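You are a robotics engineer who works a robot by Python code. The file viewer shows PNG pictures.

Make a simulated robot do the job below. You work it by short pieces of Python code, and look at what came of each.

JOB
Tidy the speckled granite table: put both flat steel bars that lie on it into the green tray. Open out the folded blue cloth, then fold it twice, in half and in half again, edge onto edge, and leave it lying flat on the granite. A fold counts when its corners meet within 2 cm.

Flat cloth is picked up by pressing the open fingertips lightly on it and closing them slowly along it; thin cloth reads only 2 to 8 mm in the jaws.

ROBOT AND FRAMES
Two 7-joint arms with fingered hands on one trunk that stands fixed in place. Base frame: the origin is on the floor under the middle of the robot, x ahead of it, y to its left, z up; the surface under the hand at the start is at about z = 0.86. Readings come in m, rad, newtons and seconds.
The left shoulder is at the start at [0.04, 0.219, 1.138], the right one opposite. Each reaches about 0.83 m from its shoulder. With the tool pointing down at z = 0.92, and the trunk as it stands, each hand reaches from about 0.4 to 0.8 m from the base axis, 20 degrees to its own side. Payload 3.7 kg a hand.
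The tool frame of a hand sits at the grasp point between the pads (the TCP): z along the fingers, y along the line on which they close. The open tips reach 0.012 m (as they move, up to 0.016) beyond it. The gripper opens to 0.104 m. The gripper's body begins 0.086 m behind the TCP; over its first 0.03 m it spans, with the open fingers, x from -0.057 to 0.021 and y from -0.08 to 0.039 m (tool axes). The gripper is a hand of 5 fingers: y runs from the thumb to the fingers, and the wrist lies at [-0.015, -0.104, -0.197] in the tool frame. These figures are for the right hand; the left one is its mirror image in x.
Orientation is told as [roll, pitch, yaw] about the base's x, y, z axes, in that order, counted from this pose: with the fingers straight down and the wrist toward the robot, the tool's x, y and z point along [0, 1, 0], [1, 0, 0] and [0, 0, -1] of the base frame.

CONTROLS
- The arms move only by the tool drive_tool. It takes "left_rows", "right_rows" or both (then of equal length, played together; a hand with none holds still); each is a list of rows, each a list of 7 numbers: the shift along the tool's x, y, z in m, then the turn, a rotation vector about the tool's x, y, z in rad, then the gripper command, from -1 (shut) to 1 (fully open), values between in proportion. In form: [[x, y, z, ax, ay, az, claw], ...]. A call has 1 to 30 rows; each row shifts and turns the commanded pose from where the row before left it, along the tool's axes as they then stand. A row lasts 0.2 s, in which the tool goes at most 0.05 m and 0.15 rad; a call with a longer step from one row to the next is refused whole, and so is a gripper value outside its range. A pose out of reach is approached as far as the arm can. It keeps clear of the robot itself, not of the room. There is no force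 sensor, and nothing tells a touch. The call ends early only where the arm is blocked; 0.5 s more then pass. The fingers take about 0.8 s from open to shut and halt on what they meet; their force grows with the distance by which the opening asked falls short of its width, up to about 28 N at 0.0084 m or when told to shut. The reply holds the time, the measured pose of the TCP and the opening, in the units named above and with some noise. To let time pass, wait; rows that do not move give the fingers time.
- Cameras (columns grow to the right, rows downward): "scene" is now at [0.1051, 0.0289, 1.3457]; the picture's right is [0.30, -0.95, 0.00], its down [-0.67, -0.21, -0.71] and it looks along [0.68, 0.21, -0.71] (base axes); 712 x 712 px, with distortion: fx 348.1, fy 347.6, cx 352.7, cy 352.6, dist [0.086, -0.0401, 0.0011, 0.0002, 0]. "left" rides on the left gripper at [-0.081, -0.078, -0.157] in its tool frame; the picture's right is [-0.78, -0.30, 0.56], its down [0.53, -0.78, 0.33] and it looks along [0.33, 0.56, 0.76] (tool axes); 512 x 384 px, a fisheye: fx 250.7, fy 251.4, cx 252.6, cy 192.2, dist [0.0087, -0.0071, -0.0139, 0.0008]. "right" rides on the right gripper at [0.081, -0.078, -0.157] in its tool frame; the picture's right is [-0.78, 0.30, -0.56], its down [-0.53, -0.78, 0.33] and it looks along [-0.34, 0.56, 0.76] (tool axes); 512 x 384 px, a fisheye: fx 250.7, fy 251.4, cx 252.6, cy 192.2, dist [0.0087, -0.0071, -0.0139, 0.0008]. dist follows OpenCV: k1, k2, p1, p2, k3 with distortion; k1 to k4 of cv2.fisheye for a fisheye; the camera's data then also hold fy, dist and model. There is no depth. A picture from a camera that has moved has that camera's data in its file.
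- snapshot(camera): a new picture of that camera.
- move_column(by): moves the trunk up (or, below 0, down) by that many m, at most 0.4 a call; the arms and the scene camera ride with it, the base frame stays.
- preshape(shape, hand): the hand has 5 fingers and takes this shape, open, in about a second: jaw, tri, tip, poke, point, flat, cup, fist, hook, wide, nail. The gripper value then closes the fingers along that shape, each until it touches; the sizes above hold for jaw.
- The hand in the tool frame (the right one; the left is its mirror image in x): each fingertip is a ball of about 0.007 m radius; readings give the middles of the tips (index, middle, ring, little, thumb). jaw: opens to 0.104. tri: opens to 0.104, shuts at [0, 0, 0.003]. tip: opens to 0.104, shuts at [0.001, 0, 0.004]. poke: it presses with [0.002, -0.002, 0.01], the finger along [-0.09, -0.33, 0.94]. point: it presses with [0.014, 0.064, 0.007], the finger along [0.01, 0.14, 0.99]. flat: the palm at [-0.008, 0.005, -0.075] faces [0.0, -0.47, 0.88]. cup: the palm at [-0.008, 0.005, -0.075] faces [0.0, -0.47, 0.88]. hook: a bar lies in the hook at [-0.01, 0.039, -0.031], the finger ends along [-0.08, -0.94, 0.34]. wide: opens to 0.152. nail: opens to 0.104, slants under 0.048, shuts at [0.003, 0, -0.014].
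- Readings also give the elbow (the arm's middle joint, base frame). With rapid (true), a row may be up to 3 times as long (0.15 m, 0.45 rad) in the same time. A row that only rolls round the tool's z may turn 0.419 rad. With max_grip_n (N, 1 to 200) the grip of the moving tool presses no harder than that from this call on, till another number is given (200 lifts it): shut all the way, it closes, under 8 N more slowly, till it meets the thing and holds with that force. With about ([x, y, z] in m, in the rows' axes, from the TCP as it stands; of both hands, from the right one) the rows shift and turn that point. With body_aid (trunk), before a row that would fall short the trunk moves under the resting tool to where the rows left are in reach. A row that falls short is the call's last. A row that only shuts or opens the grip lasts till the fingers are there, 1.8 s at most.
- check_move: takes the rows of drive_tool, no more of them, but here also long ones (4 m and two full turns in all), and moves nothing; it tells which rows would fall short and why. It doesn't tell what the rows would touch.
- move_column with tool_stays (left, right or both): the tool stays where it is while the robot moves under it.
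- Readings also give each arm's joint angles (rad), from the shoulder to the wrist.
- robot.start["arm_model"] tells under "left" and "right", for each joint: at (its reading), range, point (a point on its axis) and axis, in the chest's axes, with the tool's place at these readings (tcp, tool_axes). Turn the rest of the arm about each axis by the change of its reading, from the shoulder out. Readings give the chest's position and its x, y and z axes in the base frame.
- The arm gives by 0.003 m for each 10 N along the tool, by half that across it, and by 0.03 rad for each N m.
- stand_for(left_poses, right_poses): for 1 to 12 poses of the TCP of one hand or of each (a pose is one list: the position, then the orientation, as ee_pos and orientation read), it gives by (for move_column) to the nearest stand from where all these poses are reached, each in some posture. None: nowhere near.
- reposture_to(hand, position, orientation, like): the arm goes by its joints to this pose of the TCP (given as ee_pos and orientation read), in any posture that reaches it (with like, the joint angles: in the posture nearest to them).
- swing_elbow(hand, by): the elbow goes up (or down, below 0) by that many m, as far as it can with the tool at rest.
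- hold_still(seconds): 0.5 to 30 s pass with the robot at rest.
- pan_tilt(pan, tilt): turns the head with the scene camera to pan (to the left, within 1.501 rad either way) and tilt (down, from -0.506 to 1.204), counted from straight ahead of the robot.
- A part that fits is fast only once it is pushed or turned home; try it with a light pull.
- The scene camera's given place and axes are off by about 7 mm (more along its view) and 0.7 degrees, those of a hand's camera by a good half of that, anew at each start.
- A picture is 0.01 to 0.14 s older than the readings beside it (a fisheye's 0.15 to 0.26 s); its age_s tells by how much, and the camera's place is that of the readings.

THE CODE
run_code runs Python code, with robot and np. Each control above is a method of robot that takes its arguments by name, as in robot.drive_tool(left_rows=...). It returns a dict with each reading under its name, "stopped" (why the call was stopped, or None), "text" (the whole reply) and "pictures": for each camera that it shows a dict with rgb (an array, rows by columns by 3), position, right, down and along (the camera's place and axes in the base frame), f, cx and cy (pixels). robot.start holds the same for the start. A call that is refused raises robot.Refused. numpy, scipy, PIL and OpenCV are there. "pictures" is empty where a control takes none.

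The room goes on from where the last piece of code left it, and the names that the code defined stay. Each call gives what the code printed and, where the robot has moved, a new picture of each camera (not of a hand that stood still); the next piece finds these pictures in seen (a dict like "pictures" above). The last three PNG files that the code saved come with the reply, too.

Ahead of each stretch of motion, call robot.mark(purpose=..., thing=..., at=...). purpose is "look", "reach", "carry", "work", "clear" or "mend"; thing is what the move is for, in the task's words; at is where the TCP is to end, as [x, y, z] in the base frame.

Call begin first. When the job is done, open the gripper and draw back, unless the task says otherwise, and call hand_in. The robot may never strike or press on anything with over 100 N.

Request:
begin()

```text
The code runs in /workdir/runs/start0.
clock: 0.0
left_ee_pos: [0.3473, 0.4464, 1.1242]
left_orientation: [-0.001, 0.002, -0.001]
left_finger_gap: 0.1037
left_shape: jaw
left_fingertips: [[-0.0067, 0.0584, 0.0034], [0.0115, 0.0585, 0.0042], [0.0286, 0.0599, 0.0001], [0.042, 0.0566, -0.0191], [-0.0003, -0.0591, 0.0026]]
left_joint angles: [-0.318, 1.468, 1.101, 2.005, 1.573, -1.717, 0.344]
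left_elbow: [0.0442, 0.536, 1.125]
right_ee_pos: [0.5116, 0.0054, 1.1069]
right_orientation: [0.0, 0.001, 0.0]
right_finger_gap: 0.1035
right_shape: jaw
right_fingertips: [[0.0067, 0.0583, 0.0028], [-0.0104, 0.0587, 0.0044], [-0.0281, 0.0597, 0.0004], [-0.0423, 0.0571, -0.0187], [0.0004, -0.0592, 0.0019]]
right_joint angles: [1.759, 0.255, -1.262, 1.607, -2.012, 1.752, -1.899]
right_elbow: [0.3442, -0.2798, 1.2034]
trunk travel left (down, up): [-0.375, 0.096]
chest position: [0.0012, 0.002, 1.1377]
chest axes: [[1.0, 0.0002, -0.0014], [-0.0002, 1.0, -0.002], [0.0014, 0.002, 1.0]]
head pan, tilt: [0.305, 0.784]
at 0 s; pictures: scene, right, left
```

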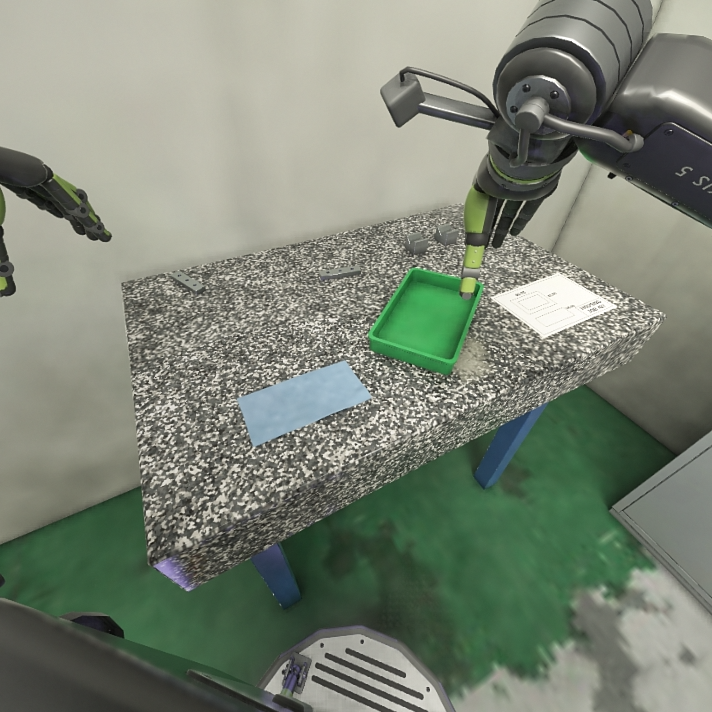

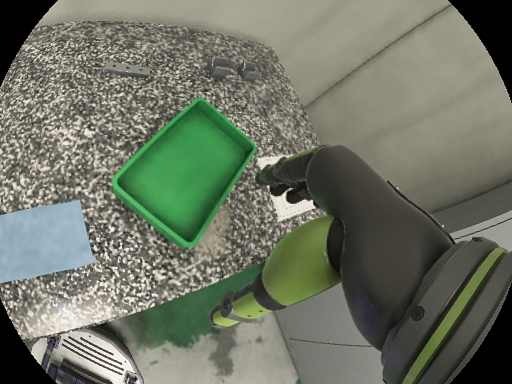

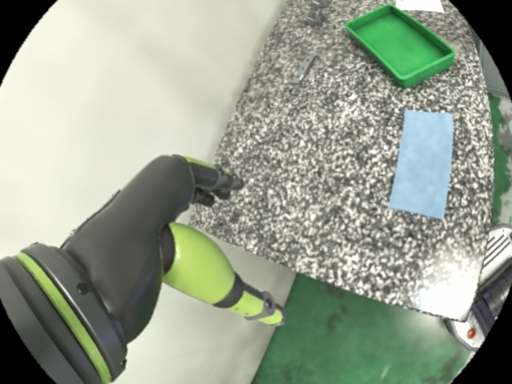

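```python
import cv2, json
from PIL import Image
print(robot.start.keys())
for k,v in robot.start['pictures'].items():
    print(k,{kk:(vv if kk!='rgb' else vv.shape) for kk,vv in v.items()})
print(robot.start['arm_model'])
print(robot.start['text'])
P0=robot.start['pictures']
def crop(p,box,s,name):
    im=Image.fromarray(p['rgb']).crop(box)
    im=im.resize((int(im.width*s),int(im.height*s)),Image.BICUBIC); im.save(name)
crop(P0['scene'],(110,190,400,470),3.5,'a.png')
crop(P0['scene'],(300,180,670,400),3,'b.png')
crop(P0['left'],(250,0,512,260),4,'c.png')
```

```text
dict_keys(['stopped', 'text', 'clock', 'left_ee_pos', 'left_orientation', 'left_finger_gap', 'left_shape', 'left_fingertips', 'left_joint angles', 'left_elbow', 'right_ee_pos', 'right_orientation', 'right_finger_gap', 'right_shape', 'right_fingertips', 'right_joint angles', 'right_elbow', 'trunk travel left (down, up)', 'chest position', 'chest axes', 'head pan, tilt', 'pictures', 'arm_model'])
scene {'position': array([0.1051, 0.0289, 1.3457]), 'right': array([ 0.3001, -0.9539,  0.0015]), 'down': array([-0.6738, -0.2131, -0.7075]), 'along': array([ 0.6752,  0.2113, -0.7067]), 'f': 348.1, 'cx': 352.7, 'cy': 352.6, 'fy': 347.6, 'dist': array([ 0.086 , -0.0401,  0.0011,  0.0002,  0.    ]), 'model': 'radial', 'age_s': 0.041, 'rgb': (712, 712, 3)}
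right {'position': array([0.4349, 0.0876, 1.2629]), 'right': array([ 0.2981, -0.7754,  0.5566]), 'down': array([-0.7764, -0.5362, -0.3312]), 'along': array([ 0.5553, -0.3334, -0.7619]), 'f': 250.7, 'cx': 252.6, 'cy': 192.2, 'fy': 251.4, 'dist': array([ 0.0087, -0.0071, -0.0139,  0.0008]), 'model': 'fisheye', 'age_s': 0.244, 'rgb': (384, 512, 3)}
left {'position': array([0.2696, 0.3638, 1.2804]), 'right': array([-0.297 , -0.7764, -0.5559]), 'down': array([-0.7769,  0.535 , -0.332 ]), 'along': array([ 0.5553,  0.3332, -0.762 ]), 'f': 250.7, 'cx': 252.6, 'cy': 192.2, 'fy': 251.4, 'dist': array([ 0.0087, -0.0071, -0.0139,  0.0008]), 'model': 'fisheye', 'age_s': 0.204, 'rgb': (384, 512, 3)}
{'left': {'at': [-0.31713, 1.4673, 1.1006, 2.00451, 1.57307, -1.71793, 0.34383], 'range': [[-1.15192, 2.96706], [-0.40143, 2.56563], [-2.56563, 2.56563], [0.03491, 2.51327], [-2.86234, 2.86234], [-2.00713, 2.00713], [-3.00197, 3.00197]], 'point': [[0.0385, 0.1483, 0.0009], [0.0385, 0.2168, 0.0011], [0.0354, 0.3115, -0.0081], [0.0424, 0.5342, -0.0154], [0.1091, 0.5216, 0.0523], [0.2393, 0.4547, 0.1872], [0.2725, 0.4548, 0.1434]], 'axis': [[0.0, -1.0, -0.002], [0.9505, 0.0006, -0.3106], [0.0321, -0.9949, 0.0961], [0.7074, -0.0453, -0.7053], [-0.6541, 0.3359, -0.6777], [-0.2693, -0.9407, -0.2063], [-0.6032, -0.0023, 0.7976]], 'slides': [False, False, False, False, False, False, False], 'tcp': [0.3441, 0.4403, -0.0099], 'tool_axes': [[0.0005, 1.0, 0.0032], [1.0, -0.0005, 0.0018], [0.0018, 0.0032, -1.0]]}, 'right': {'at': [1.75877, 0.25517, -1.26187, 1.60815, -2.01271, 1.75266, -1.89927], 'range': [[-1.15192, 2.96706], [-0.40143, 2.56563], [-2.56563, 2.56563], [0.03491, 2.51327], [-2.86234, 2.86234], [-2.00713, 2.00713], [-3.00197, 3.00197]], 'point': [[0.0385, -0.1529, 0.0003], [0.0385, -0.2214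, 0.0002], [0.1289, -0.2455, 0.0175], [0.3435, -0.2832, 0.0647], [0.376, -0.2004, 0.1004], [0.4046, -0.0153, 0.1678], [0.4377, -0.0151, 0.1239]], 'axis': [[0.0, -1.0, -0.002], [0.1883, 0.002, -0.9821], [0.9503, -0.2528, 0.1817], [-0.2548, -0.2961, 0.9206], [0.1433, 0.9299, 0.3387], [-0.7555, 0.3239, -0.5696], [0.6029, 0.0032, -0.7978]], 'slides': [False, False, False, False, False, False, False], 'tcp': [0.5092, 0.0005, -0.0293], 'tool_axes': [[-0.0008, 1.0, 0.0034], [1.0, 0.0008, 0.0013], [0.0013, 0.0034, -1.0]]}}
clock: 0.0
left_ee_pos: [0.3473, 0.4464, 1.1242]
left_orientation: [-0.001, 0.002, -0.001]
left_finger_gap: 0.1037
left_shape: jaw
left_fingertips: [[-0.0067, 0.0584, 0.0034], [0.0115, 0.0585, 0.0042], [0.0286, 0.0599, 0.0001], [0.042, 0.0566, -0.0191], [-0.0003, -0.0591, 0.0026]]
left_joint angles: [-0.318, 1.468, 1.101, 2.005, 1.573, -1.717, 0.344]
left_elbow: [0.0442, 0.536, 1.125]
right_ee_pos: [0.5116, 0.0054, 1.1069]
right_orientation: [0.0, 0.001, 0.0]
right_finger_gap: 0.1035
right_shape: jaw
right_fingertips: [[0.0067, 0.0583, 0.0028], [-0.0104, 0.0587, 0.0044], [-0.0281, 0.0597, 0.0004], [-0.0423, 0.0571, -0.0187], [0.0004, -0.0592, 0.0019]]
right_joint angles: [1.759, 0.255, -1.262, 1.607, -2.012, 1.752, -1.899]
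right_elbow: [0.3442, -0.2798, 1.2034]
trunk travel left (down, up): [-0.375, 0.096]
chest position: [0.0012, 0.002, 1.1377]
chest axes: [[1.0, 0.0002, -0.0014], [-0.0002, 1.0, -0.002], [0.0014, 0.002, 1.0]]
head pan, tilt: [0.305, 0.784]
at 0 s; pictures: a.png, b.png, c.png
```

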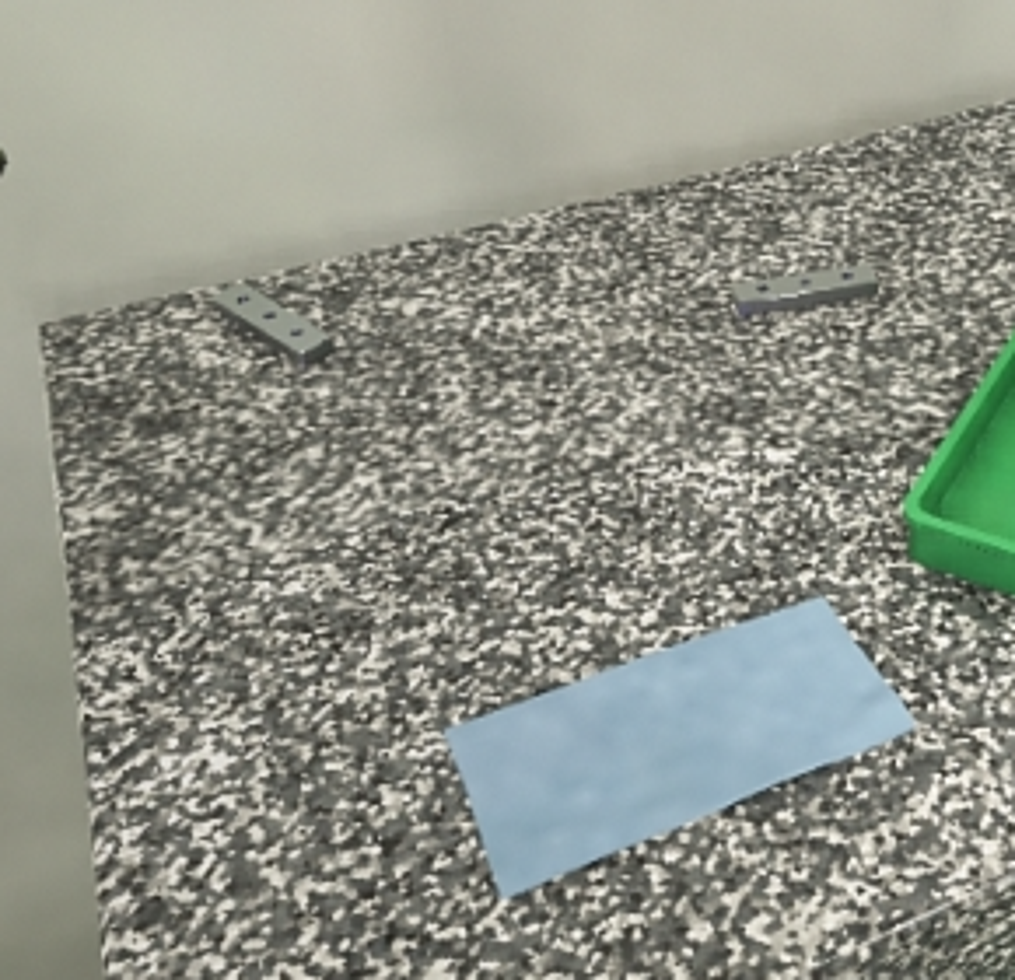

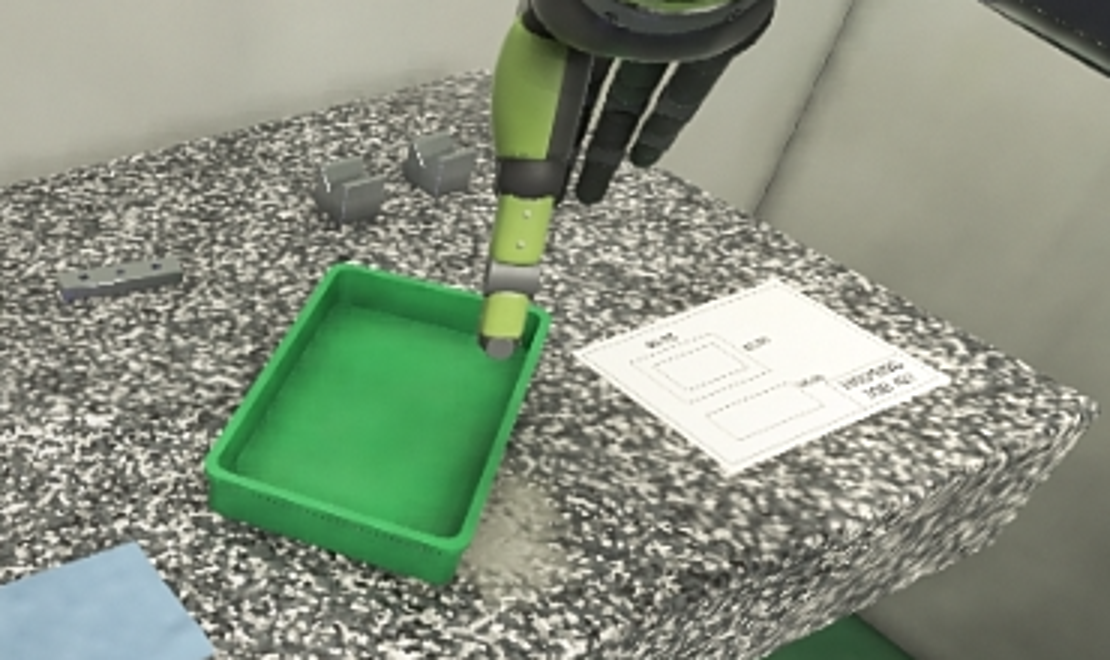

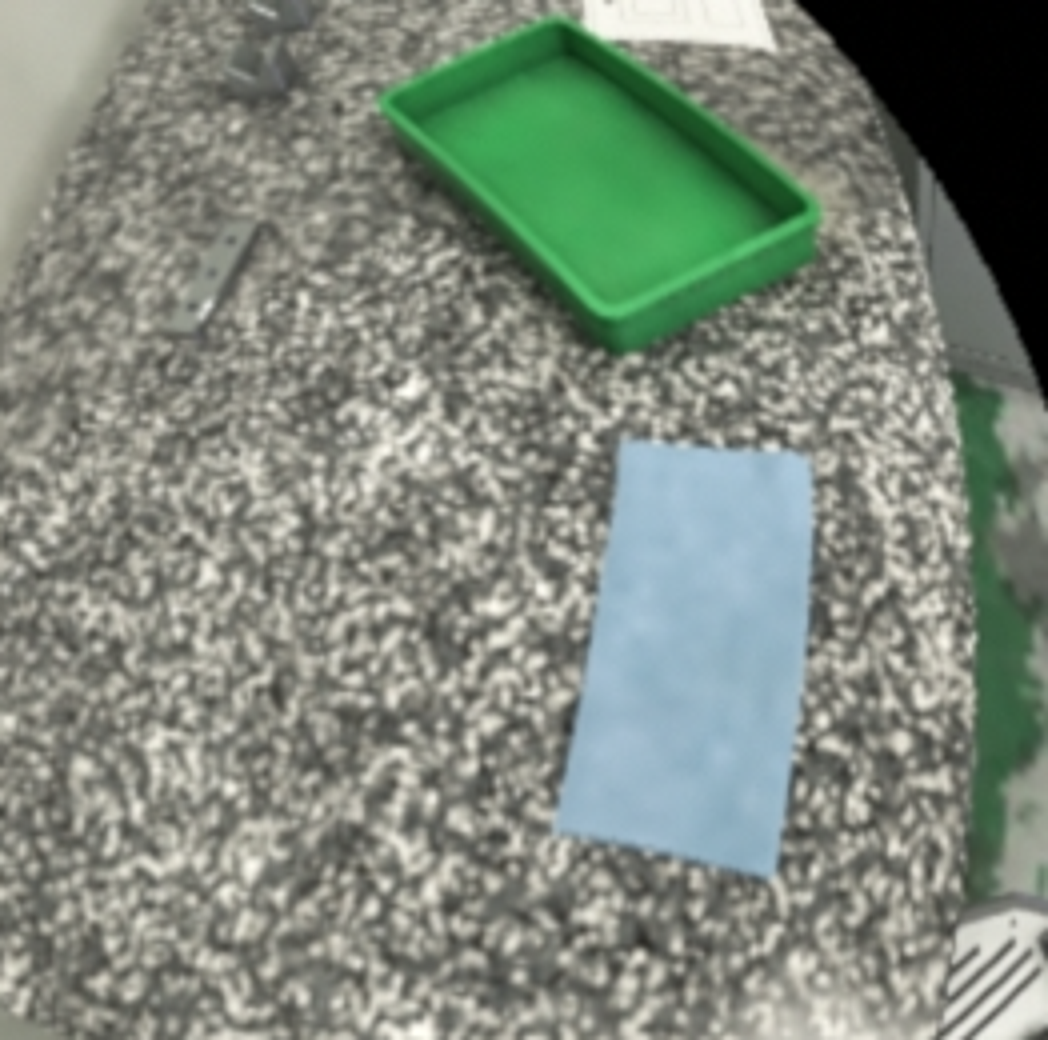

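```python
from scipy.spatial.transform import Rotation as Rot
from scipy.optimize import least_squares
def Kof(p): return np.array([[p['f'],0,p['cx']],[0,p['fy'],p['cy']],[0,0,1.]])
def Rof(p):
    M=np.array([p['right'],p['down'],p['along']]).T
    u,s,vt=np.linalg.svd(M); return u@vt
def rays(p,uv):
    uv=np.asarray(uv,float).reshape(-1,1,2)
    if p['model']=='fisheye': n=cv2.fisheye.undistortPoints(uv,Kof(p),np.asarray(p['dist'],float))
    else: n=cv2.undistortPointsIter(uv,Kof(p),np.asarray(p['dist'],float),None,None,(3,50,1e-9))
    n=n.reshape(-1,2); d=np.c_[n,np.ones(len(n))]@Rof(p).T
    return d/np.linalg.norm(d,axis=1,keepdims=True)
def onz(p,uv,z):
    d=rays(p,uv); t=(z-p['position'][2])/d[:,2]
    return p['position']+d*t[:,None]
def proj(p,X):
    X=np.asarray(X,float).reshape(-1,3); c=(X-p['position'])@Rof(p)
    k=p['dist']
    if p['model']=='fisheye':
        r=np.hypot(c[:,0],c[:,1])+1e-12; th=np.arctan2(r,c[:,2])
        td=th*(1+k[0]*th**2+k[1]*th**4+k[2]*th**6+k[3]*th**8)
        x=c[:,0]/r*td; y=c[:,1]/r*td
        bad=th>1.35
    else:
        a=c[:,0]/c[:,2]; b=c[:,1]/c[:,2]; r2=a*a+b*b; f=1+k[0]*r2+k[1]*r2**2+k[4]*r2**3
        x=a*f+2*k[2]*a*b+k[3]*(r2+2*a*a); y=b*f+k[2]*(r2+2*b*b)+2*k[3]*a*b
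        bad=(c[:,2]<=0)|(r2>2.6)
    o=np.c_[x*p['f']+p['cx'],y*p['fy']+p['cy']]; o[bad]=-1000
    return o
def tri(obs):
    A=np.zeros((3,3));b=np.zeros(3)
    for p,uv in obs:
        d=rays(p,uv)[0]; M=np.eye(3)-np.outer(d,d); A+=M; b+=M@p['position']
    X=np.linalg.solve(A,b)
    return X,[np.round(proj(p,X)[0]-uv,1) for p,uv in obs]
def ortho(p,z,x0,x1,y0,y1,res=0.001,grid=0.05,name=None,interp=cv2.INTER_CUBIC):
    xs=np.arange(x1,x0,-res); ys=np.arange(y1,y0,-res)
    X,Y=np.meshgrid(xs,ys,indexing='ij')
    uv=proj(p,np.c_[X.ravel(),Y.ravel(),np.full(X.size,z)]).astype(np.float32).reshape(X.shape+(2,))
    im=cv2.remap(p['rgb'],uv[...,0],uv[...,1],interp)
    if grid:
        im=im.copy()
        for gx in np.arange(np.ceil(x0/grid)*grid,x1,grid):
            r=int(round((x1-gx)/res)); cv2.line(im,(0,r),(12,r),(255,0,0),1); cv2.putText(im,'%.2f'%gx,(14,r+4),0,0.4,(255,0,0),1)
            for gy in np.arange(np.ceil(y0/grid)*grid,y1,grid):
                c=int(round((y1-gy)/res)); cv2.drawMarker(im,(c,r),(255,0,0),cv2.MARKER_CROSS,7,1)
        for gy in np.arange(np.ceil(y0/grid)*grid,y1,grid):
            c=int(round((y1-gy)/res)); cv2.putText(im,'%.2f'%gy,(c-14,12),0,0.4,(255,0,0),1)
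    if name: Image.fromarray(im).save(name)
    return im
np.set_printoptions(precision=4,suppress=True,linewidth=150)
S,L,R=P0['scene'],P0['left'],P0['right']
def sa(u,v): return np.array([110+(u+.5)/3.5-.5,190+(v+.5)/3.5-.5])
def lc(u,v): return np.array([250+(u+.5)/4-.5,(v+.5)/4-.5])
for nm,o in dict(FL=[(S,sa(445,732)),(L,lc(555,829))],NL=[(S,sa(503,899)),(L,lc(775,877))],FR=[(S,sa(821,597)),(L,lc(621,440)),(R,np.array([79.5,199.5]))],NR=[(S,sa(915,725)),(L,lc(811,454)),(R,np.array([93.5,262.5]))]).items():
    print(nm,tri(o))
ortho(S,0.86,0.25,0.95,-0.3,0.65,name='a.png')
ortho(L,0.86,0.25,0.95,-0.3,0.65,name='b.png')
ortho(R,0.86,0.25,0.95,-0.3,0.65,name='c.png')
```

```text
FL (array([0.3926, 0.3262, 0.8689]), [array([-1.3,  1.3]), array([-0.3, -1.8])])
NL (array([0.3238, 0.2573, 0.8639]), [array([-1.2,  1.2]), array([-0.2, -1.5])])
FR (array([0.53  , 0.1825, 0.8664]), [array([-1.9,  3. ]), array([ 1.1, -2.2]), array([ 0.3, -3. ])])
NR (array([0.4606, 0.1118, 0.8698]), [array([-2.6,  2.4]), array([ 1.6, -1.7]), array([ 0.8, -3.1])])
at 0 s; pictures: a.png, b.png, c.png
```

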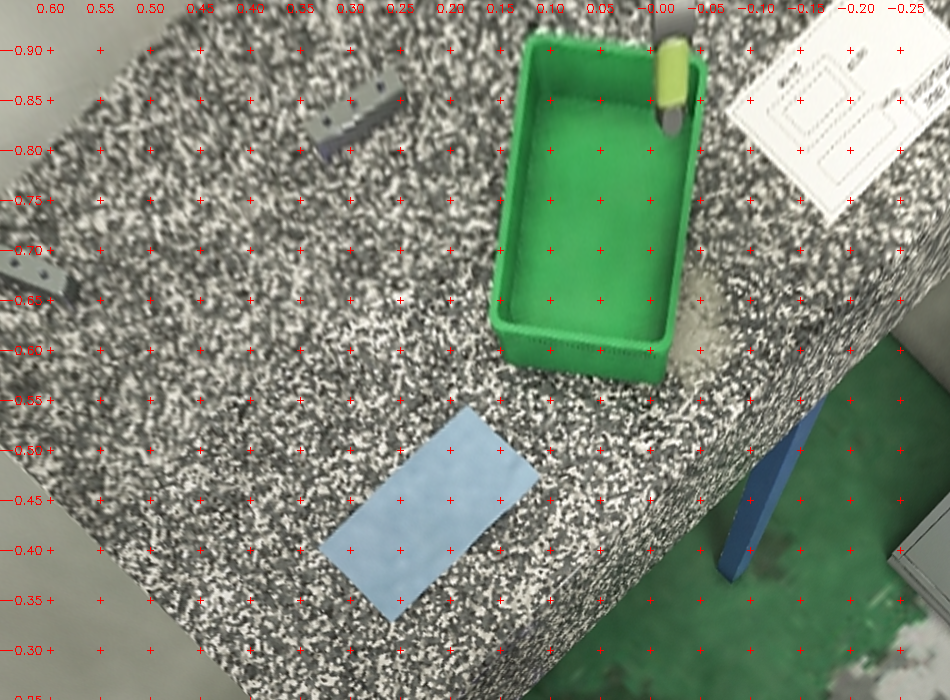

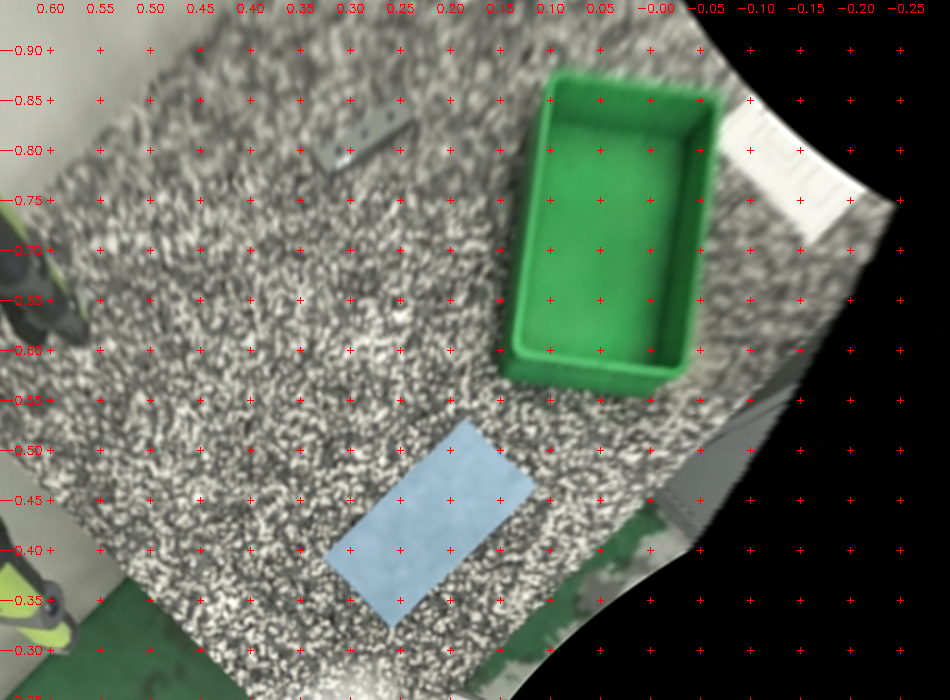

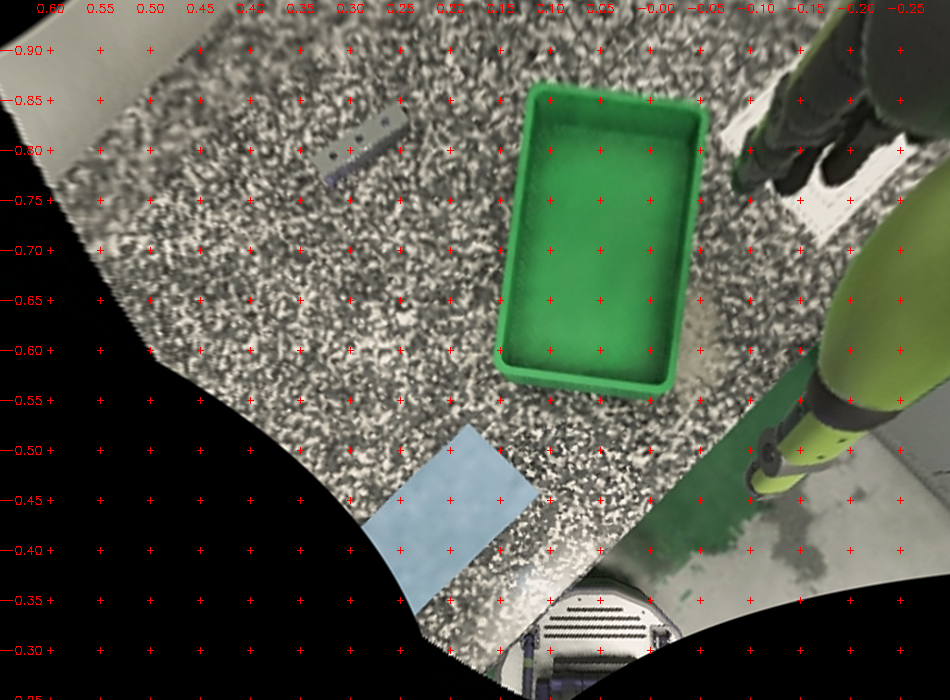

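```python
CAL={k:np.zeros(6) for k in ('scene','left','right')}
ZT=0.86
def cal(p,k,c=None):
    c=CAL[k] if c is None else c
    Rm=Rof(p); q=dict(p); q['position']=np.asarray(p['position'])+Rm@c[:3]
    R2=Rm@Rot.from_rotvec(c[3:]).as_matrix(); q['right'],q['down'],q['along']=R2.T
    return q
def gray(im):
    g=cv2.cvtColor(im,cv2.COLOR_RGB2GRAY).astype(np.float32)
    return cv2.GaussianBlur(g,(0,0),1.0)-cv2.GaussianBlur(g,(0,0),6)
def match(pa,ka,pb,kb,box=(0.2,1.0,-0.3,0.75),res=0.0015,hw=16,sr=22,step=20,thr=0.62):
    qa,qb=cal(pa,ka),cal(pb,kb); x0,x1,y0,y1=box
    A=ortho(qa,ZT,*box,res=res,grid=0);B=ortho(qb,ZT,*box,res=res,grid=0)
    ga,gb=gray(A),gray(B); out=[]
    for r in range(hw+sr,A.shape[0]-hw-sr,step):
        for c in range(hw+sr,A.shape[1]-hw-sr,step):
            t=ga[r-hw:r+hw+1,c-hw:c+hw+1]; a=A[r-hw:r+hw+1,c-hw:c+hw+1].astype(int)
            if t.std()<8 or (a.max(2)-a.min(2)).max()>45 or (a.max(2)==0).any(): continue
            if min(t[:hw,:hw].std(),t[hw:,:hw].std(),t[:hw,hw:].std(),t[hw:,hw:].std())<7: continue
            m=cv2.matchTemplate(gb[r-hw-sr:r+hw+sr+1,c-hw-sr:c+hw+sr+1],t,cv2.TM_CCOEFF_NORMED)
            i,j=np.unravel_index(m.argmax(),m.shape)
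            if m[i,j]<thr or i in(0,2*sr) or j in (0,2*sr): continue
            di=0.5*(m[i-1,j]-m[i+1,j])/(m[i-1,j]-2*m[i,j]+m[i+1,j]); dj=0.5*(m[i,j-1]-m[i,j+1])/(m[i,j-1]-2*m[i,j]+m[i,j+1])
            Xa=[x1-r*res,y1-c*res,ZT]; Xb=[x1-(r+i+di-sr)*res,y1-(c+j+dj-sr)*res,ZT]
            out.append(np.r_[proj(qa,Xa)[0],proj(qb,Xb)[0]])
    return np.array(out).reshape(-1,4)
PAIRS=[]
def addpair(pa,ka,pb,kb,**kw):
    m=match(pa,ka,pb,kb,**kw); print(ka,kb,len(m))
    if len(m)>5: PAIRS.append((pa,ka,pb,kb,m))
def solve():
    global ZT
    ks=['scene','left','right']; sig={'scene':np.r_[.005,.005,.008,[.009]*3],'left':np.r_[.003,.003,.004,[.005]*3],'right':np.r_[.003,.003,.004,[.005]*3]}
    ids={}
    for pa,ka,pb,kb,m in PAIRS:
        for p in (pa,pb): ids.setdefault(id(p),len(ids))
    n=len(ids); sp=np.r_[[.0005]*3,[.0015]*3]
    def f(x,pr=False):
        C={k:x[6*i:6*i+6] for i,k in enumerate(ks)}; z=x[18]; r=[]; E=x[19:].reshape(n,6)
        for pa,ka,pb,kb,m in PAIRS:
            e=(onz(cal(pa,ka,C[ka]+E[ids[id(pa)]]),m[:,:2],z)-onz(cal(pb,kb,C[kb]+E[ids[id(pb)]]),m[:,2:],z))[:,:2]
            if pr: print(ka,kb,len(m),'med err mm',np.median(np.linalg.norm(e,axis=1))*1000)
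            e=e/0.001; nn=np.linalg.norm(e,axis=1,keepdims=True)+1e-9
            r.append((e*np.sqrt(np.log1p(nn**2))/nn).ravel()*min(1,np.sqrt(60/len(m))))
        r+= [C[k]/sig[k] for k in ks]; r.append([(z-0.86)/0.01]); r.append((E/sp).ravel())
        return np.concatenate(r)
    s=least_squares(f,np.r_[CAL['scene'],CAL['left'],CAL['right'],ZT,np.zeros(6*n)],x_scale=0.01)
    for i,k in enumerate(ks): CAL[k]=s.x[6*i:6*i+6]
    ZT=s.x[18]; f(s.x,True); sd=np.sqrt(np.diag(np.linalg.inv(s.jac.T@s.jac))); print(CAL,ZT,'sd z',sd[18])
addpair(S,'scene',L,'left');addpair(S,'scene',R,'right');addpair(L,'left',R,'right')
solve()
PAIRS=[]
addpair(S,'scene',L,'left',sr=6);addpair(S,'scene',R,'right',sr=6);addpair(L,'left',R,'right',sr=6)
solve()
ortho(cal(S,'scene'),ZT+0.01,0.55,0.9,0.15,0.75,res=0.0006,name='a.png')
ortho(cal(R,'right'),ZT+0.01,0.55,0.9,0.15,0.75,res=0.0006,name='b.png')
ortho(cal(S,'scene'),ZT,0.28,0.6,0.05,0.4,res=0.0004,name='c.png')
```

```text
scene left 340
scene right 274
left right 255
scene left 340 med err mm 325.2772406894269
scene right 274 med err mm 446.6519228245891
left right 255 med err mm 37.60395174459453
{'scene': array([ 0.0002, -0.0029,  0.0015,  0.0056,  0.0006,  0.001 ]), 'left': array([ 0.0021, -0.002 , -0.0035, -0.0009,  0.0062, -0.0005]), 'right': array([-0.0039, -0.0004,  0.0006, -0.0009, -0.0006, -0.0003])} 0.8679904165705425 sd z 0.005594587003268501
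scene left 1
scene right 0
left right 229
left right 229 med err mm 2.780073633876425
{'scene': array([0., 0., 0., 0., 0., 0.]), 'left': array([ 0.0006, -0.0007, -0.0036, -0.0007,  0.0052, -0.0008]), 'right': array([-0.0018, -0.0009,  0.0021, -0.0004,  0.0005,  0.0002])} 0.861630983352284 sd z 0.005783213386992675
at 0 s; pictures: a.png, b.png, c.png
```

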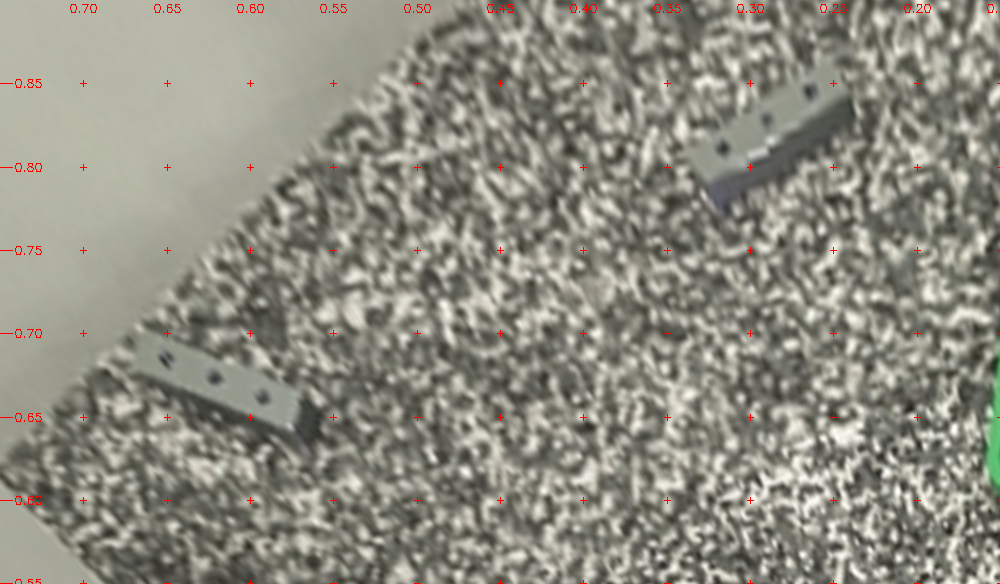

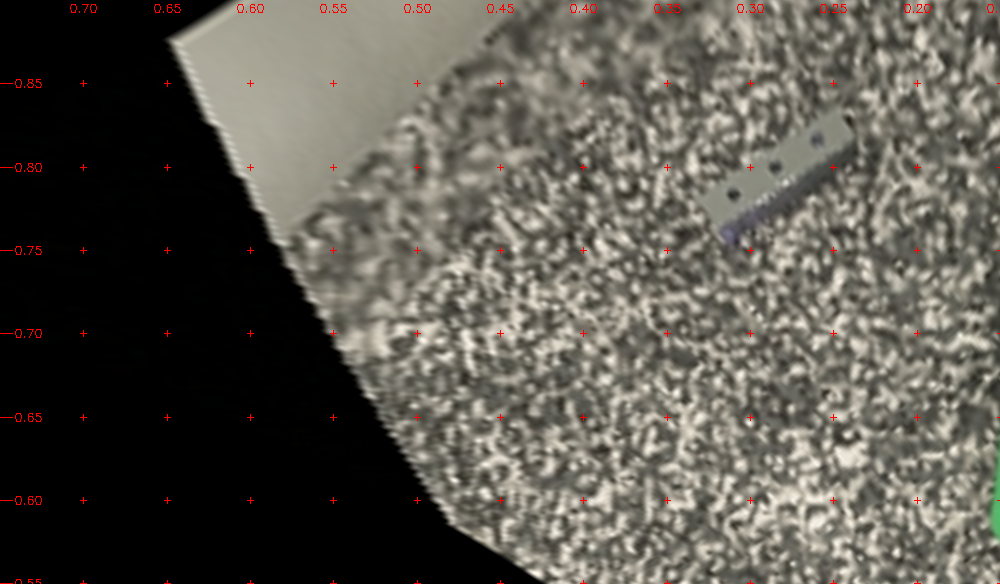

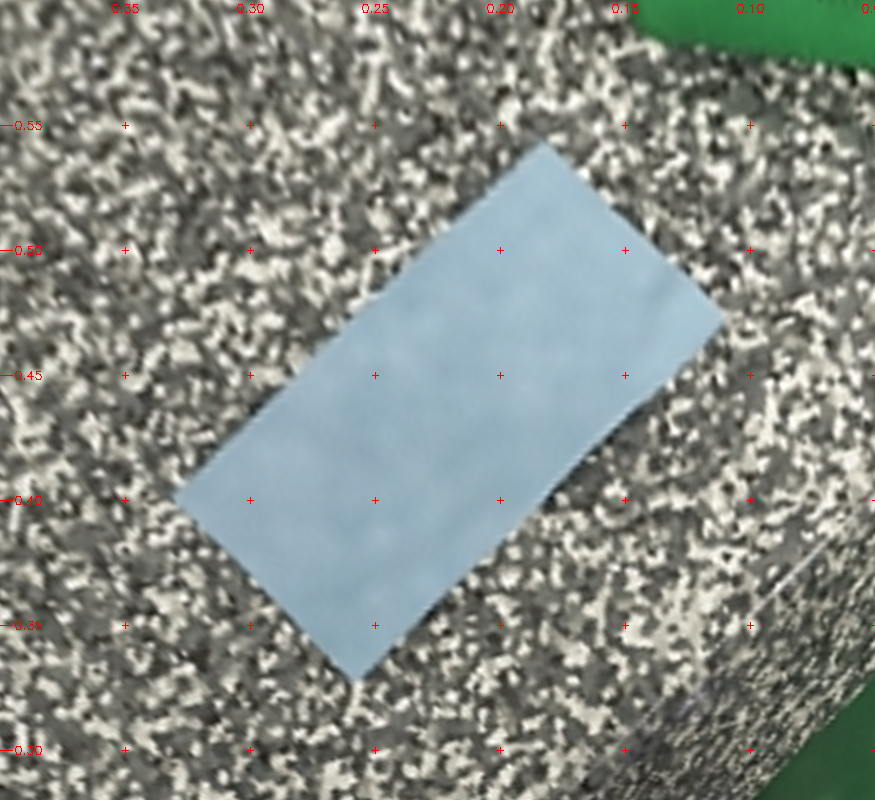

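```python
def rays(p,uv):
    uv=np.ascontiguousarray(np.asarray(uv,float).reshape(-1,2))
    k=p['dist']; x=(uv[:,0]-p['cx'])/p['f']; y=(uv[:,1]-p['cy'])/p['fy']
    if p['model']=='fisheye':
        td=np.hypot(x,y)+1e-12; th=td.copy()
        for _ in range(12): th=td/(1+k[0]*th**2+k[1]*th**4+k[2]*th**6+k[3]*th**8)
        c=np.c_[np.sin(th)*x/td,np.sin(th)*y/td,np.cos(th)]
    else:
        a,b=x.copy(),y.copy()
        for _ in range(12):
            r2=a*a+b*b; f=1+k[0]*r2+k[1]*r2**2+k[4]*r2**3
            a,b=(x-2*k[2]*a*b-k[3]*(r2+2*a*a))/f,(y-k[2]*(r2+2*b*b)-2*k[3]*a*b)/f
        c=np.c_[a,b,np.ones(len(a))]
    d=c@Rof(p).T
    return d/np.linalg.norm(d,axis=1,keepdims=True)
CAL={k:np.zeros(6) for k in ('scene','left','right')}; ZT=0.86
PAIRS=[]
addpair(S,'scene',L,'left');addpair(S,'scene',R,'right');addpair(L,'left',R,'right')
solve()
PAIRS=[]
addpair(S,'scene',L,'left',sr=6);addpair(S,'scene',R,'right',sr=6);addpair(L,'left',R,'right',sr=6)
solve()
ortho(cal(S,'scene'),ZT+0.01,0.55,0.9,0.15,0.75,res=0.0006,name='a.png')
ortho(cal(R,'right'),ZT+0.01,0.55,0.9,0.15,0.75,res=0.0006,name='b.png')
ortho(cal(S,'scene'),ZT,0.15,1.1,-0.3,0.8,res=0.001,name='c.png')
```

```text
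scene left 340
scene right 274
left right 255
scene left 340 med err mm 0.24072854251951342
scene right 274 med err mm 0.18114763773484538
left right 255 med err mm 0.2102777320444384
{'scene': array([-0.0028,  0.0065,  0.0099, -0.0058, -0.0003, -0.003 ]), 'left': array([-0.0004, -0.0014, -0.0051, -0.0016,  0.0067, -0.0011]), 'right': array([-0.0003, -0.0012,  0.0014, -0.0011,  0.0008, -0.0007])} 0.8616700360368708 sd z 0.004908272556893347
scene left 337
scene right 255
left right 231
scene left 337 med err mm 0.144800713368686
scene right 255 med err mm 0.12702423216269812
left right 231 med err mm 0.16559602259585168
{'scene': array([-0.0026,  0.0067,  0.0094, -0.0059, -0.0003, -0.003 ]), 'left': array([-0.0006, -0.0012, -0.005 , -0.0016,  0.0067, -0.0011]), 'right': array([-0.0001, -0.0013,  0.0016, -0.0012,  0.0007, -0.0007])} 0.8608370576045042 sd z 0.004906872647665491
at 0 s; pictures: a.png, b.png, c.png
```

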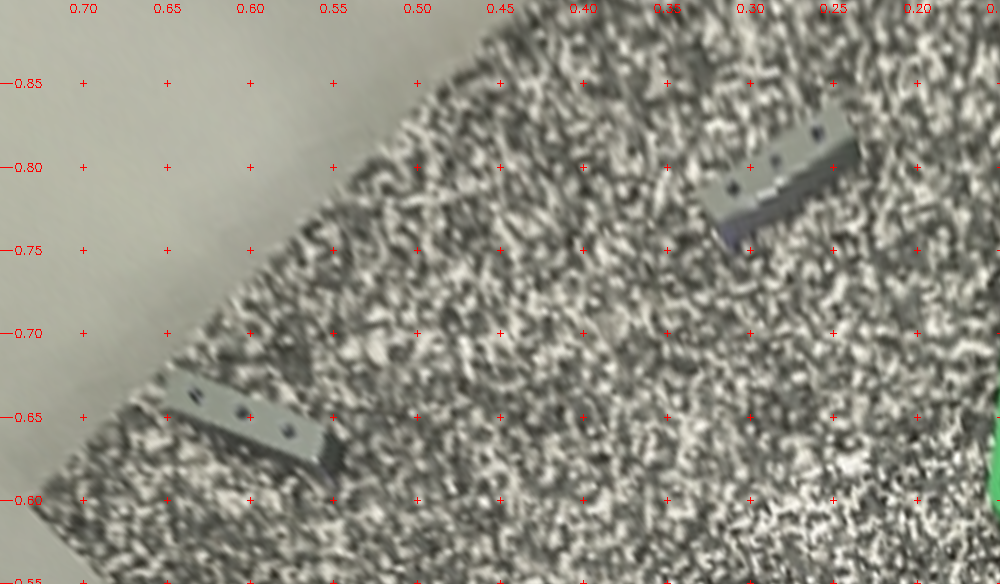

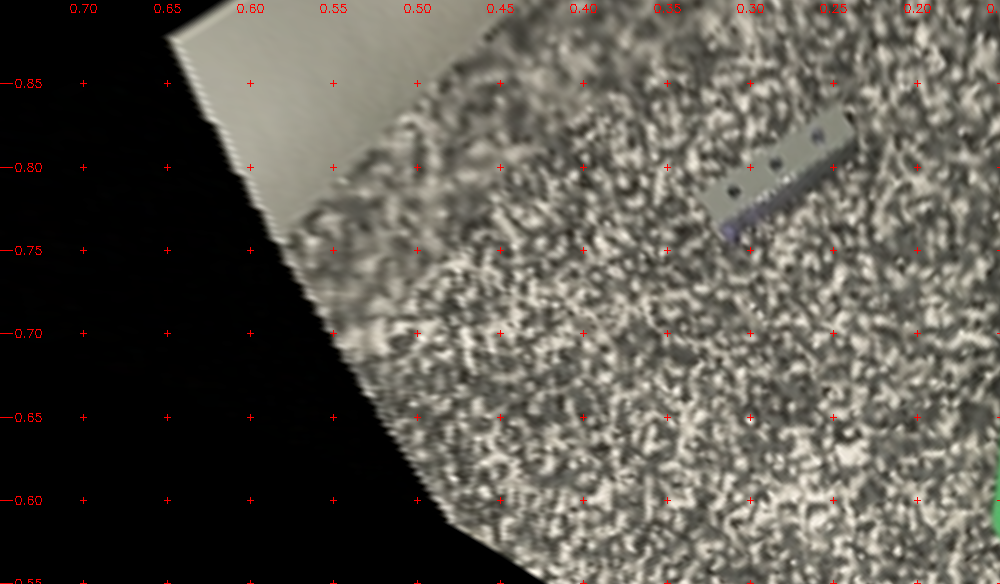

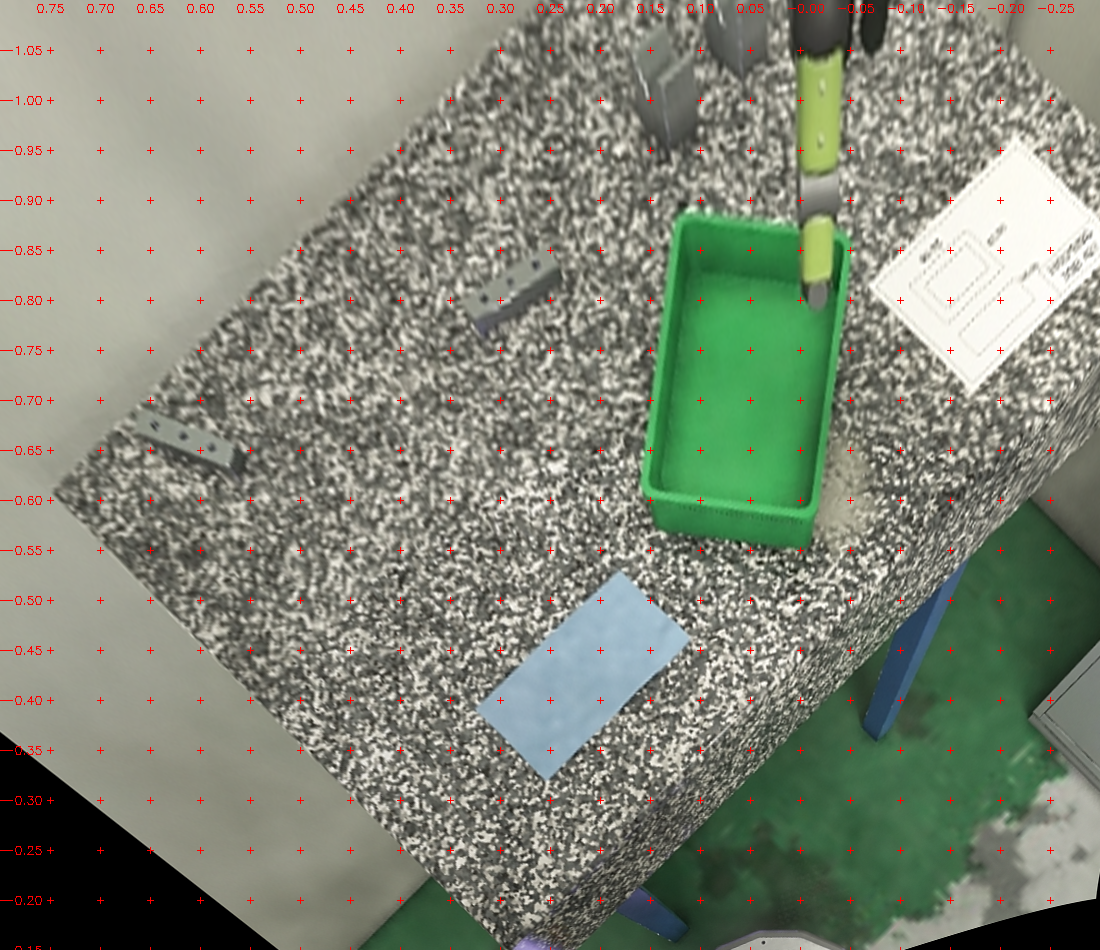

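```python
Sc,Lc,Rc=cal(S,'scene'),cal(L,'left'),cal(R,'right')
w=onz(Sc,[[0,546],[70,517],[139,487]],0); print('wall foot',w,(w[:,0]+w[:,1])/2**.5)
w=onz(Lc,[[296,274],[253,380]],0); print('wall foot',w,(w[:,0]+w[:,1])/2**.5)
w=onz(Sc,[[122,283],[460,204],[665,316],[150,556]],ZT); print('table corners',w,(w[:,0]+w[:,1])/2**.5)
def sb(u,v): return np.array([300+(u+.5)/3-.5,180+(v+.5)/3-.5])
for o in ([(Sc,sb(211,464)),(Lc,lc(607,313)),(Rc,np.array([114,181.]))],[(Sc,sb(459,547)),(Lc,lc(817,210)),(Rc,np.array([189.5,246.]))],[(Sc,sb(338,266)),(Lc,lc(385,103)),(Rc,np.array([199,99.]))],[(Sc,sb(546,314)),(Lc,lc(557,20)),(Rc,np.array([254.5,148.]))]):
    print(tri(o))
R0=np.array([[0,1,0],[1,0,0],[0,0,-1.]])
def RM(o): return Rot.from_euler('xyz',o).as_matrix()@R0
def ORI(Rm): return Rot.from_matrix(Rm@R0.T).as_euler('xyz')
def RT(yaw,pitch=0,roll=0):
    # degrees. pitch>0: fingers point forward (wrist leans back); roll>0: wrist leans to the hand's left (+tool x)
    return Rot.from_euler('z',yaw,degrees=True).as_matrix()@Rot.from_euler('y',-pitch,degrees=True).as_matrix()@Rot.from_euler('x',-roll,degrees=True).as_matrix()@R0
def tips(gap,hand='left'):
    s=gap/0.104; o=np.array([[0.006,0.059,0.003],[-0.011,0.059,0.004],[-0.028,0.06,0],[-0.043,0.057,-0.019],[0,-0.06,0.002]]); c=np.array([[0.006,0.007,0.004],[-0.011,0.007,0.004],[-0.027,0.008,0],[-0.042,0.01,-0.012],[0,-0.008,0.003]])
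    t=c+(o-c)*s
    if hand=='left': t[:,0]*=-1
    return t
B1=np.array([0.650,0.603]);B2=np.array([0.802,0.284])
for B,yaw,opts in ((B1,-20.5,[(0,-30),(5,-25),(5,-30),(5,-35)]),(B2,33,[(10,20),(10,25),(12,25),(10,30),(15,15),(14,20),(20,0),(8,35)])):
    for p_,r_ in opts:
        Rm=RT(yaw,p_,r_); t=tips(0.025)@Rm.T; z=0.007-t[:,2].min()
        wv=np.r_[B,ZT+z]+Rm@np.array([0.015,-0.104,-0.197])
        print(yaw,p_,r_,'tip h',(t[:,2]+z)*1000,'wrist',wv,'hd %.3f'%np.hypot(wv[0]-0.04,wv[1]-0.219), robot.stand_for(left_poses=[list(np.r_[B,ZT+z])+list(ORI(Rm))])['text'][:160])
```

```text
wall foot [[0.1295 1.2819 0.    ]
 [0.2741 1.1363 0.    ]
 [0.4323 0.9832 0.    ]] [0.998  0.9973 1.0009]
wall foot [[0.5733 0.8469 0.    ]
 [0.0659 1.3444 0.    ]] [1.0042 0.9972]
table corners [[ 0.6063  0.7438  0.8608]
 [ 1.3011  0.0471  0.8608]
 [ 0.8505 -0.4056  0.8608]
 [ 0.1579  0.2978  0.8608]] [0.9547 0.9534 0.3146 0.3222]
(array([0.5745, 0.1453, 0.8953]), [array([-0.1,  0.7]), array([-0.3, -0.7]), array([-0.2, -0.1])])
(array([ 0.5519, -0.0074,  0.8946]), [array([-0.8, -0. ]), array([0.4, 0.3]), array([ 0.9, -0.3])])
(array([0.8192, 0.1134, 0.897 ]), [array([-0.4,  0.7]), array([-0.1, -0.4]), array([ 0.2, -0.2])])
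(array([ 0.8073, -0.0416,  0.8922]), [array([-0.3,  0.7]), array([ 0.4, -0.1]), array([ 0.3, -1. ])])
-20.5 0 -30 tip h [ 7.     15.2918 26.8761 46.2257 10.866 ] wrist [0.5226 0.5593 1.0522] hd 0.591 by: None
-20.5 5 -25 tip h [ 7.0573 13.9974 24.5334 43.2717  7.    ] wrist [0.5135 0.5797 1.0472] hd 0.595 by: None
-20.5 5 -30 tip h [ 7.     15.2603 26.8876 46.2331  7.3651] wrist [0.5085 0.5646 1.0407] hd 0.582 by: None
-20.5 5 -35 tip h [ 7.     16.5175 29.1485 48.9545  7.7582] wrist [0.5038 0.5501 1.0329] hd 0.570 by: -0.1
33 10 20 tip h [15.0415  9.093   7.4982 15.2466  7.    ] wrist [0.6455 0.2795 1.0331] hd 0.609 by: None
33 10 25 tip h [17.3053 10.0154  7.     13.108   8.7547] wrist [0.6383 0.2932 1.0271] hd 0.603 by: None
33 12 25 tip h [17.2002  9.9596  7.     13.0949  7.2899] wrist [0.6339 0.2903 1.0217] hd 0.598 by: None
33 10 30 tip h [19.9876 11.4117  7.     11.4221 10.9401] wrist [0.6316 0.3063 1.0203] hd 0.598 by: None
33 15 15 tip h [17.9197 13.4455 13.3762 22.5989  7.    ] wrist [0.6416 0.2579 1.0289] hd 0.603 by: None
33 14 20 tip h [17.7563 11.8955 10.3949 18.0857  7.    ] wrist [0.6365 0.2737 1.0248] hd 0.599 by: None
33 20 0 tip h [19.7411 19.5152 23.616  36.7465  7.    ] wrist [0.6554 0.2067 1.027 ] hd 0.615 by: None
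33 8 35 tip h [22.6915 12.8406  7.      9.6903 14.5277] wrist [0.6296 0.3214 1.0173] hd 0.598 by: None
at 0 s; pictures: scene
```

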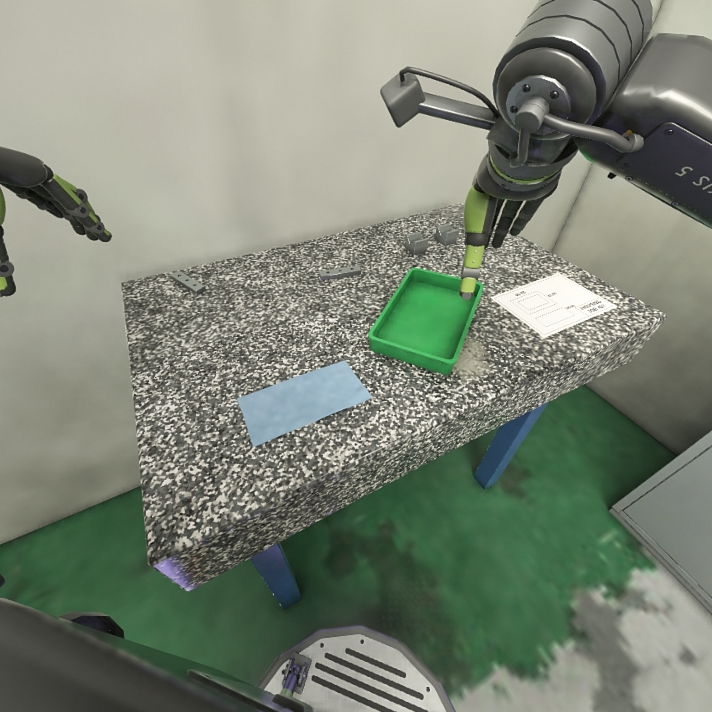

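```python
AM=robot.start['arm_model']
def fk(hand,q,chest=None,full=False):
    m=AM[hand]; Rr=np.eye(3); t=np.zeros(3); pts=[]
    for i in range(7):
        p=np.array(m['point'][i]); a=np.array(m['axis'][i]); a=a/np.linalg.norm(a)
        pts.append(Rr@p+t)
        Ri=Rot.from_rotvec(a*(q[i]-m['at'][i])).as_matrix()
        t=t+Rr@(p-Ri@p); Rr=Rr@Ri
    ch=np.array(ST['chest position']) if chest is None else np.asarray(chest)
    ca=np.array(ST['chest axes']).T
    pos=ch+ca@(Rr@np.array(m['tcp'])+t); Rm=ca@Rr@np.array(m['tool_axes']).T
    return (pos,Rm,ch+np.array(pts)@ca.T) if full else (pos,Rm)
ST=robot.start
for e in (0.035,0.2,0.4,0.6,0.8):
    q=np.array(AM['left']['at']); q[3]=e; pts=fk('left',q,full=True)[2]; print(e,np.linalg.norm(pts[5]-pts[1]))
print(fk('left',ST['left_joint angles'],full=True))
CMD={h:[np.array(ST[h+'_ee_pos']),RM(ST[h+'_orientation']),1.0] for h in ('left','right')}
def row(p0,R0_,p1,R1,g): return list(R0_.T@(p1-p0))+list(Rot.from_matrix(R0_.T@R1).as_rotvec())+[float(g)]
def chk(hand,poses):
    p,Rm,g=CMD[hand]; rows=[]
    for p1,R1 in poses: rows.append(row(p,Rm,np.array(p1),R1,g)); p,Rm=np.array(p1),R1
    return robot.check_move(**{hand+'_rows':rows})
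for p_,r_ in [(5,-30),(5,-35),(5,-40)]:
    print(p_,r_,chk('left',[(np.r_[B1,0.95],RT(-20.5,p_,r_)),(np.r_[B1,0.875],RT(-20.5,p_,r_))])['text'])
for p_,r_ in [(12,25),(14,30),(20,20)]:
    print(p_,r_,chk('left',[(np.r_[B2,0.98],RT(33,p_,r_)),(np.r_[B2,0.875],RT(33,p_,r_))])['text'])
```

```text
0.035 0.6106408716429274
0.2 0.6109811918003496
0.4 0.6058324836552936
0.6 0.5946404862159694
0.8 0.5775176002648048
(array([0.3454, 0.4421, 1.1265]), array([[ 0.0008,  1.    ,  0.0008],
       [ 1.    , -0.0008,  0.0019],
       [ 0.0019,  0.0008, -1.    ]]), array([[0.0397, 0.1503, 1.1382],
       [0.0397, 0.2188, 1.1383],
       [0.0365, 0.3135, 1.129 ],
       [0.0435, 0.5362, 1.1214],
       [0.1103, 0.5236, 1.189 ],
       [0.2408, 0.4568, 1.3237],
       [0.2739, 0.4569, 1.2799]]))
5 -30 every row is in reach
left fingertips at the last pose, as now bent (base frame): [[0.702, 0.577, 0.877], [0.708, 0.591, 0.884], [0.712, 0.603, 0.897], [0.709, 0.608, 0.92], [0.595, 0.622, 0.87]]
5 -35 every row is in reach
left fingertips at the last pose, as now bent (base frame): [[0.703, 0.577, 0.876], [0.708, 0.591, 0.885], [0.712, 0.602, 0.899], [0.707, 0.605, 0.922], [0.595, 0.622, 0.87]]
5 -40 every row is in reach
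left fingertips at the last pose, as now bent (base frame): [[0.703, 0.578, 0.876], [0.708, 0.591, 0.886], [0.711, 0.6, 0.901], [0.706, 0.601, 0.924], [0.595, 0.622, 0.871]]
12 25 every row is in reach
left fingertips at the last pose, as now bent (base frame): [[0.852, 0.307, 0.889], [0.847, 0.321, 0.881], [0.839, 0.336, 0.878], [0.823, 0.352, 0.888], [0.754, 0.25, 0.863]]
14 30 every row is in reach
left fingertips at the last pose, as now bent (base frame): [[0.852, 0.307, 0.892], [0.847, 0.32, 0.883], [0.84, 0.336, 0.878], [0.823, 0.352, 0.886], [0.754, 0.25, 0.861]]
20 20 every row is in reach
left fingertips at the last pose, as now bent (base frame): [[0.851, 0.306, 0.896], [0.845, 0.321, 0.89], [0.837, 0.336, 0.889], [0.82, 0.35, 0.9], [0.756, 0.251, 0.855]]
at 0 s; pictures: scene
```

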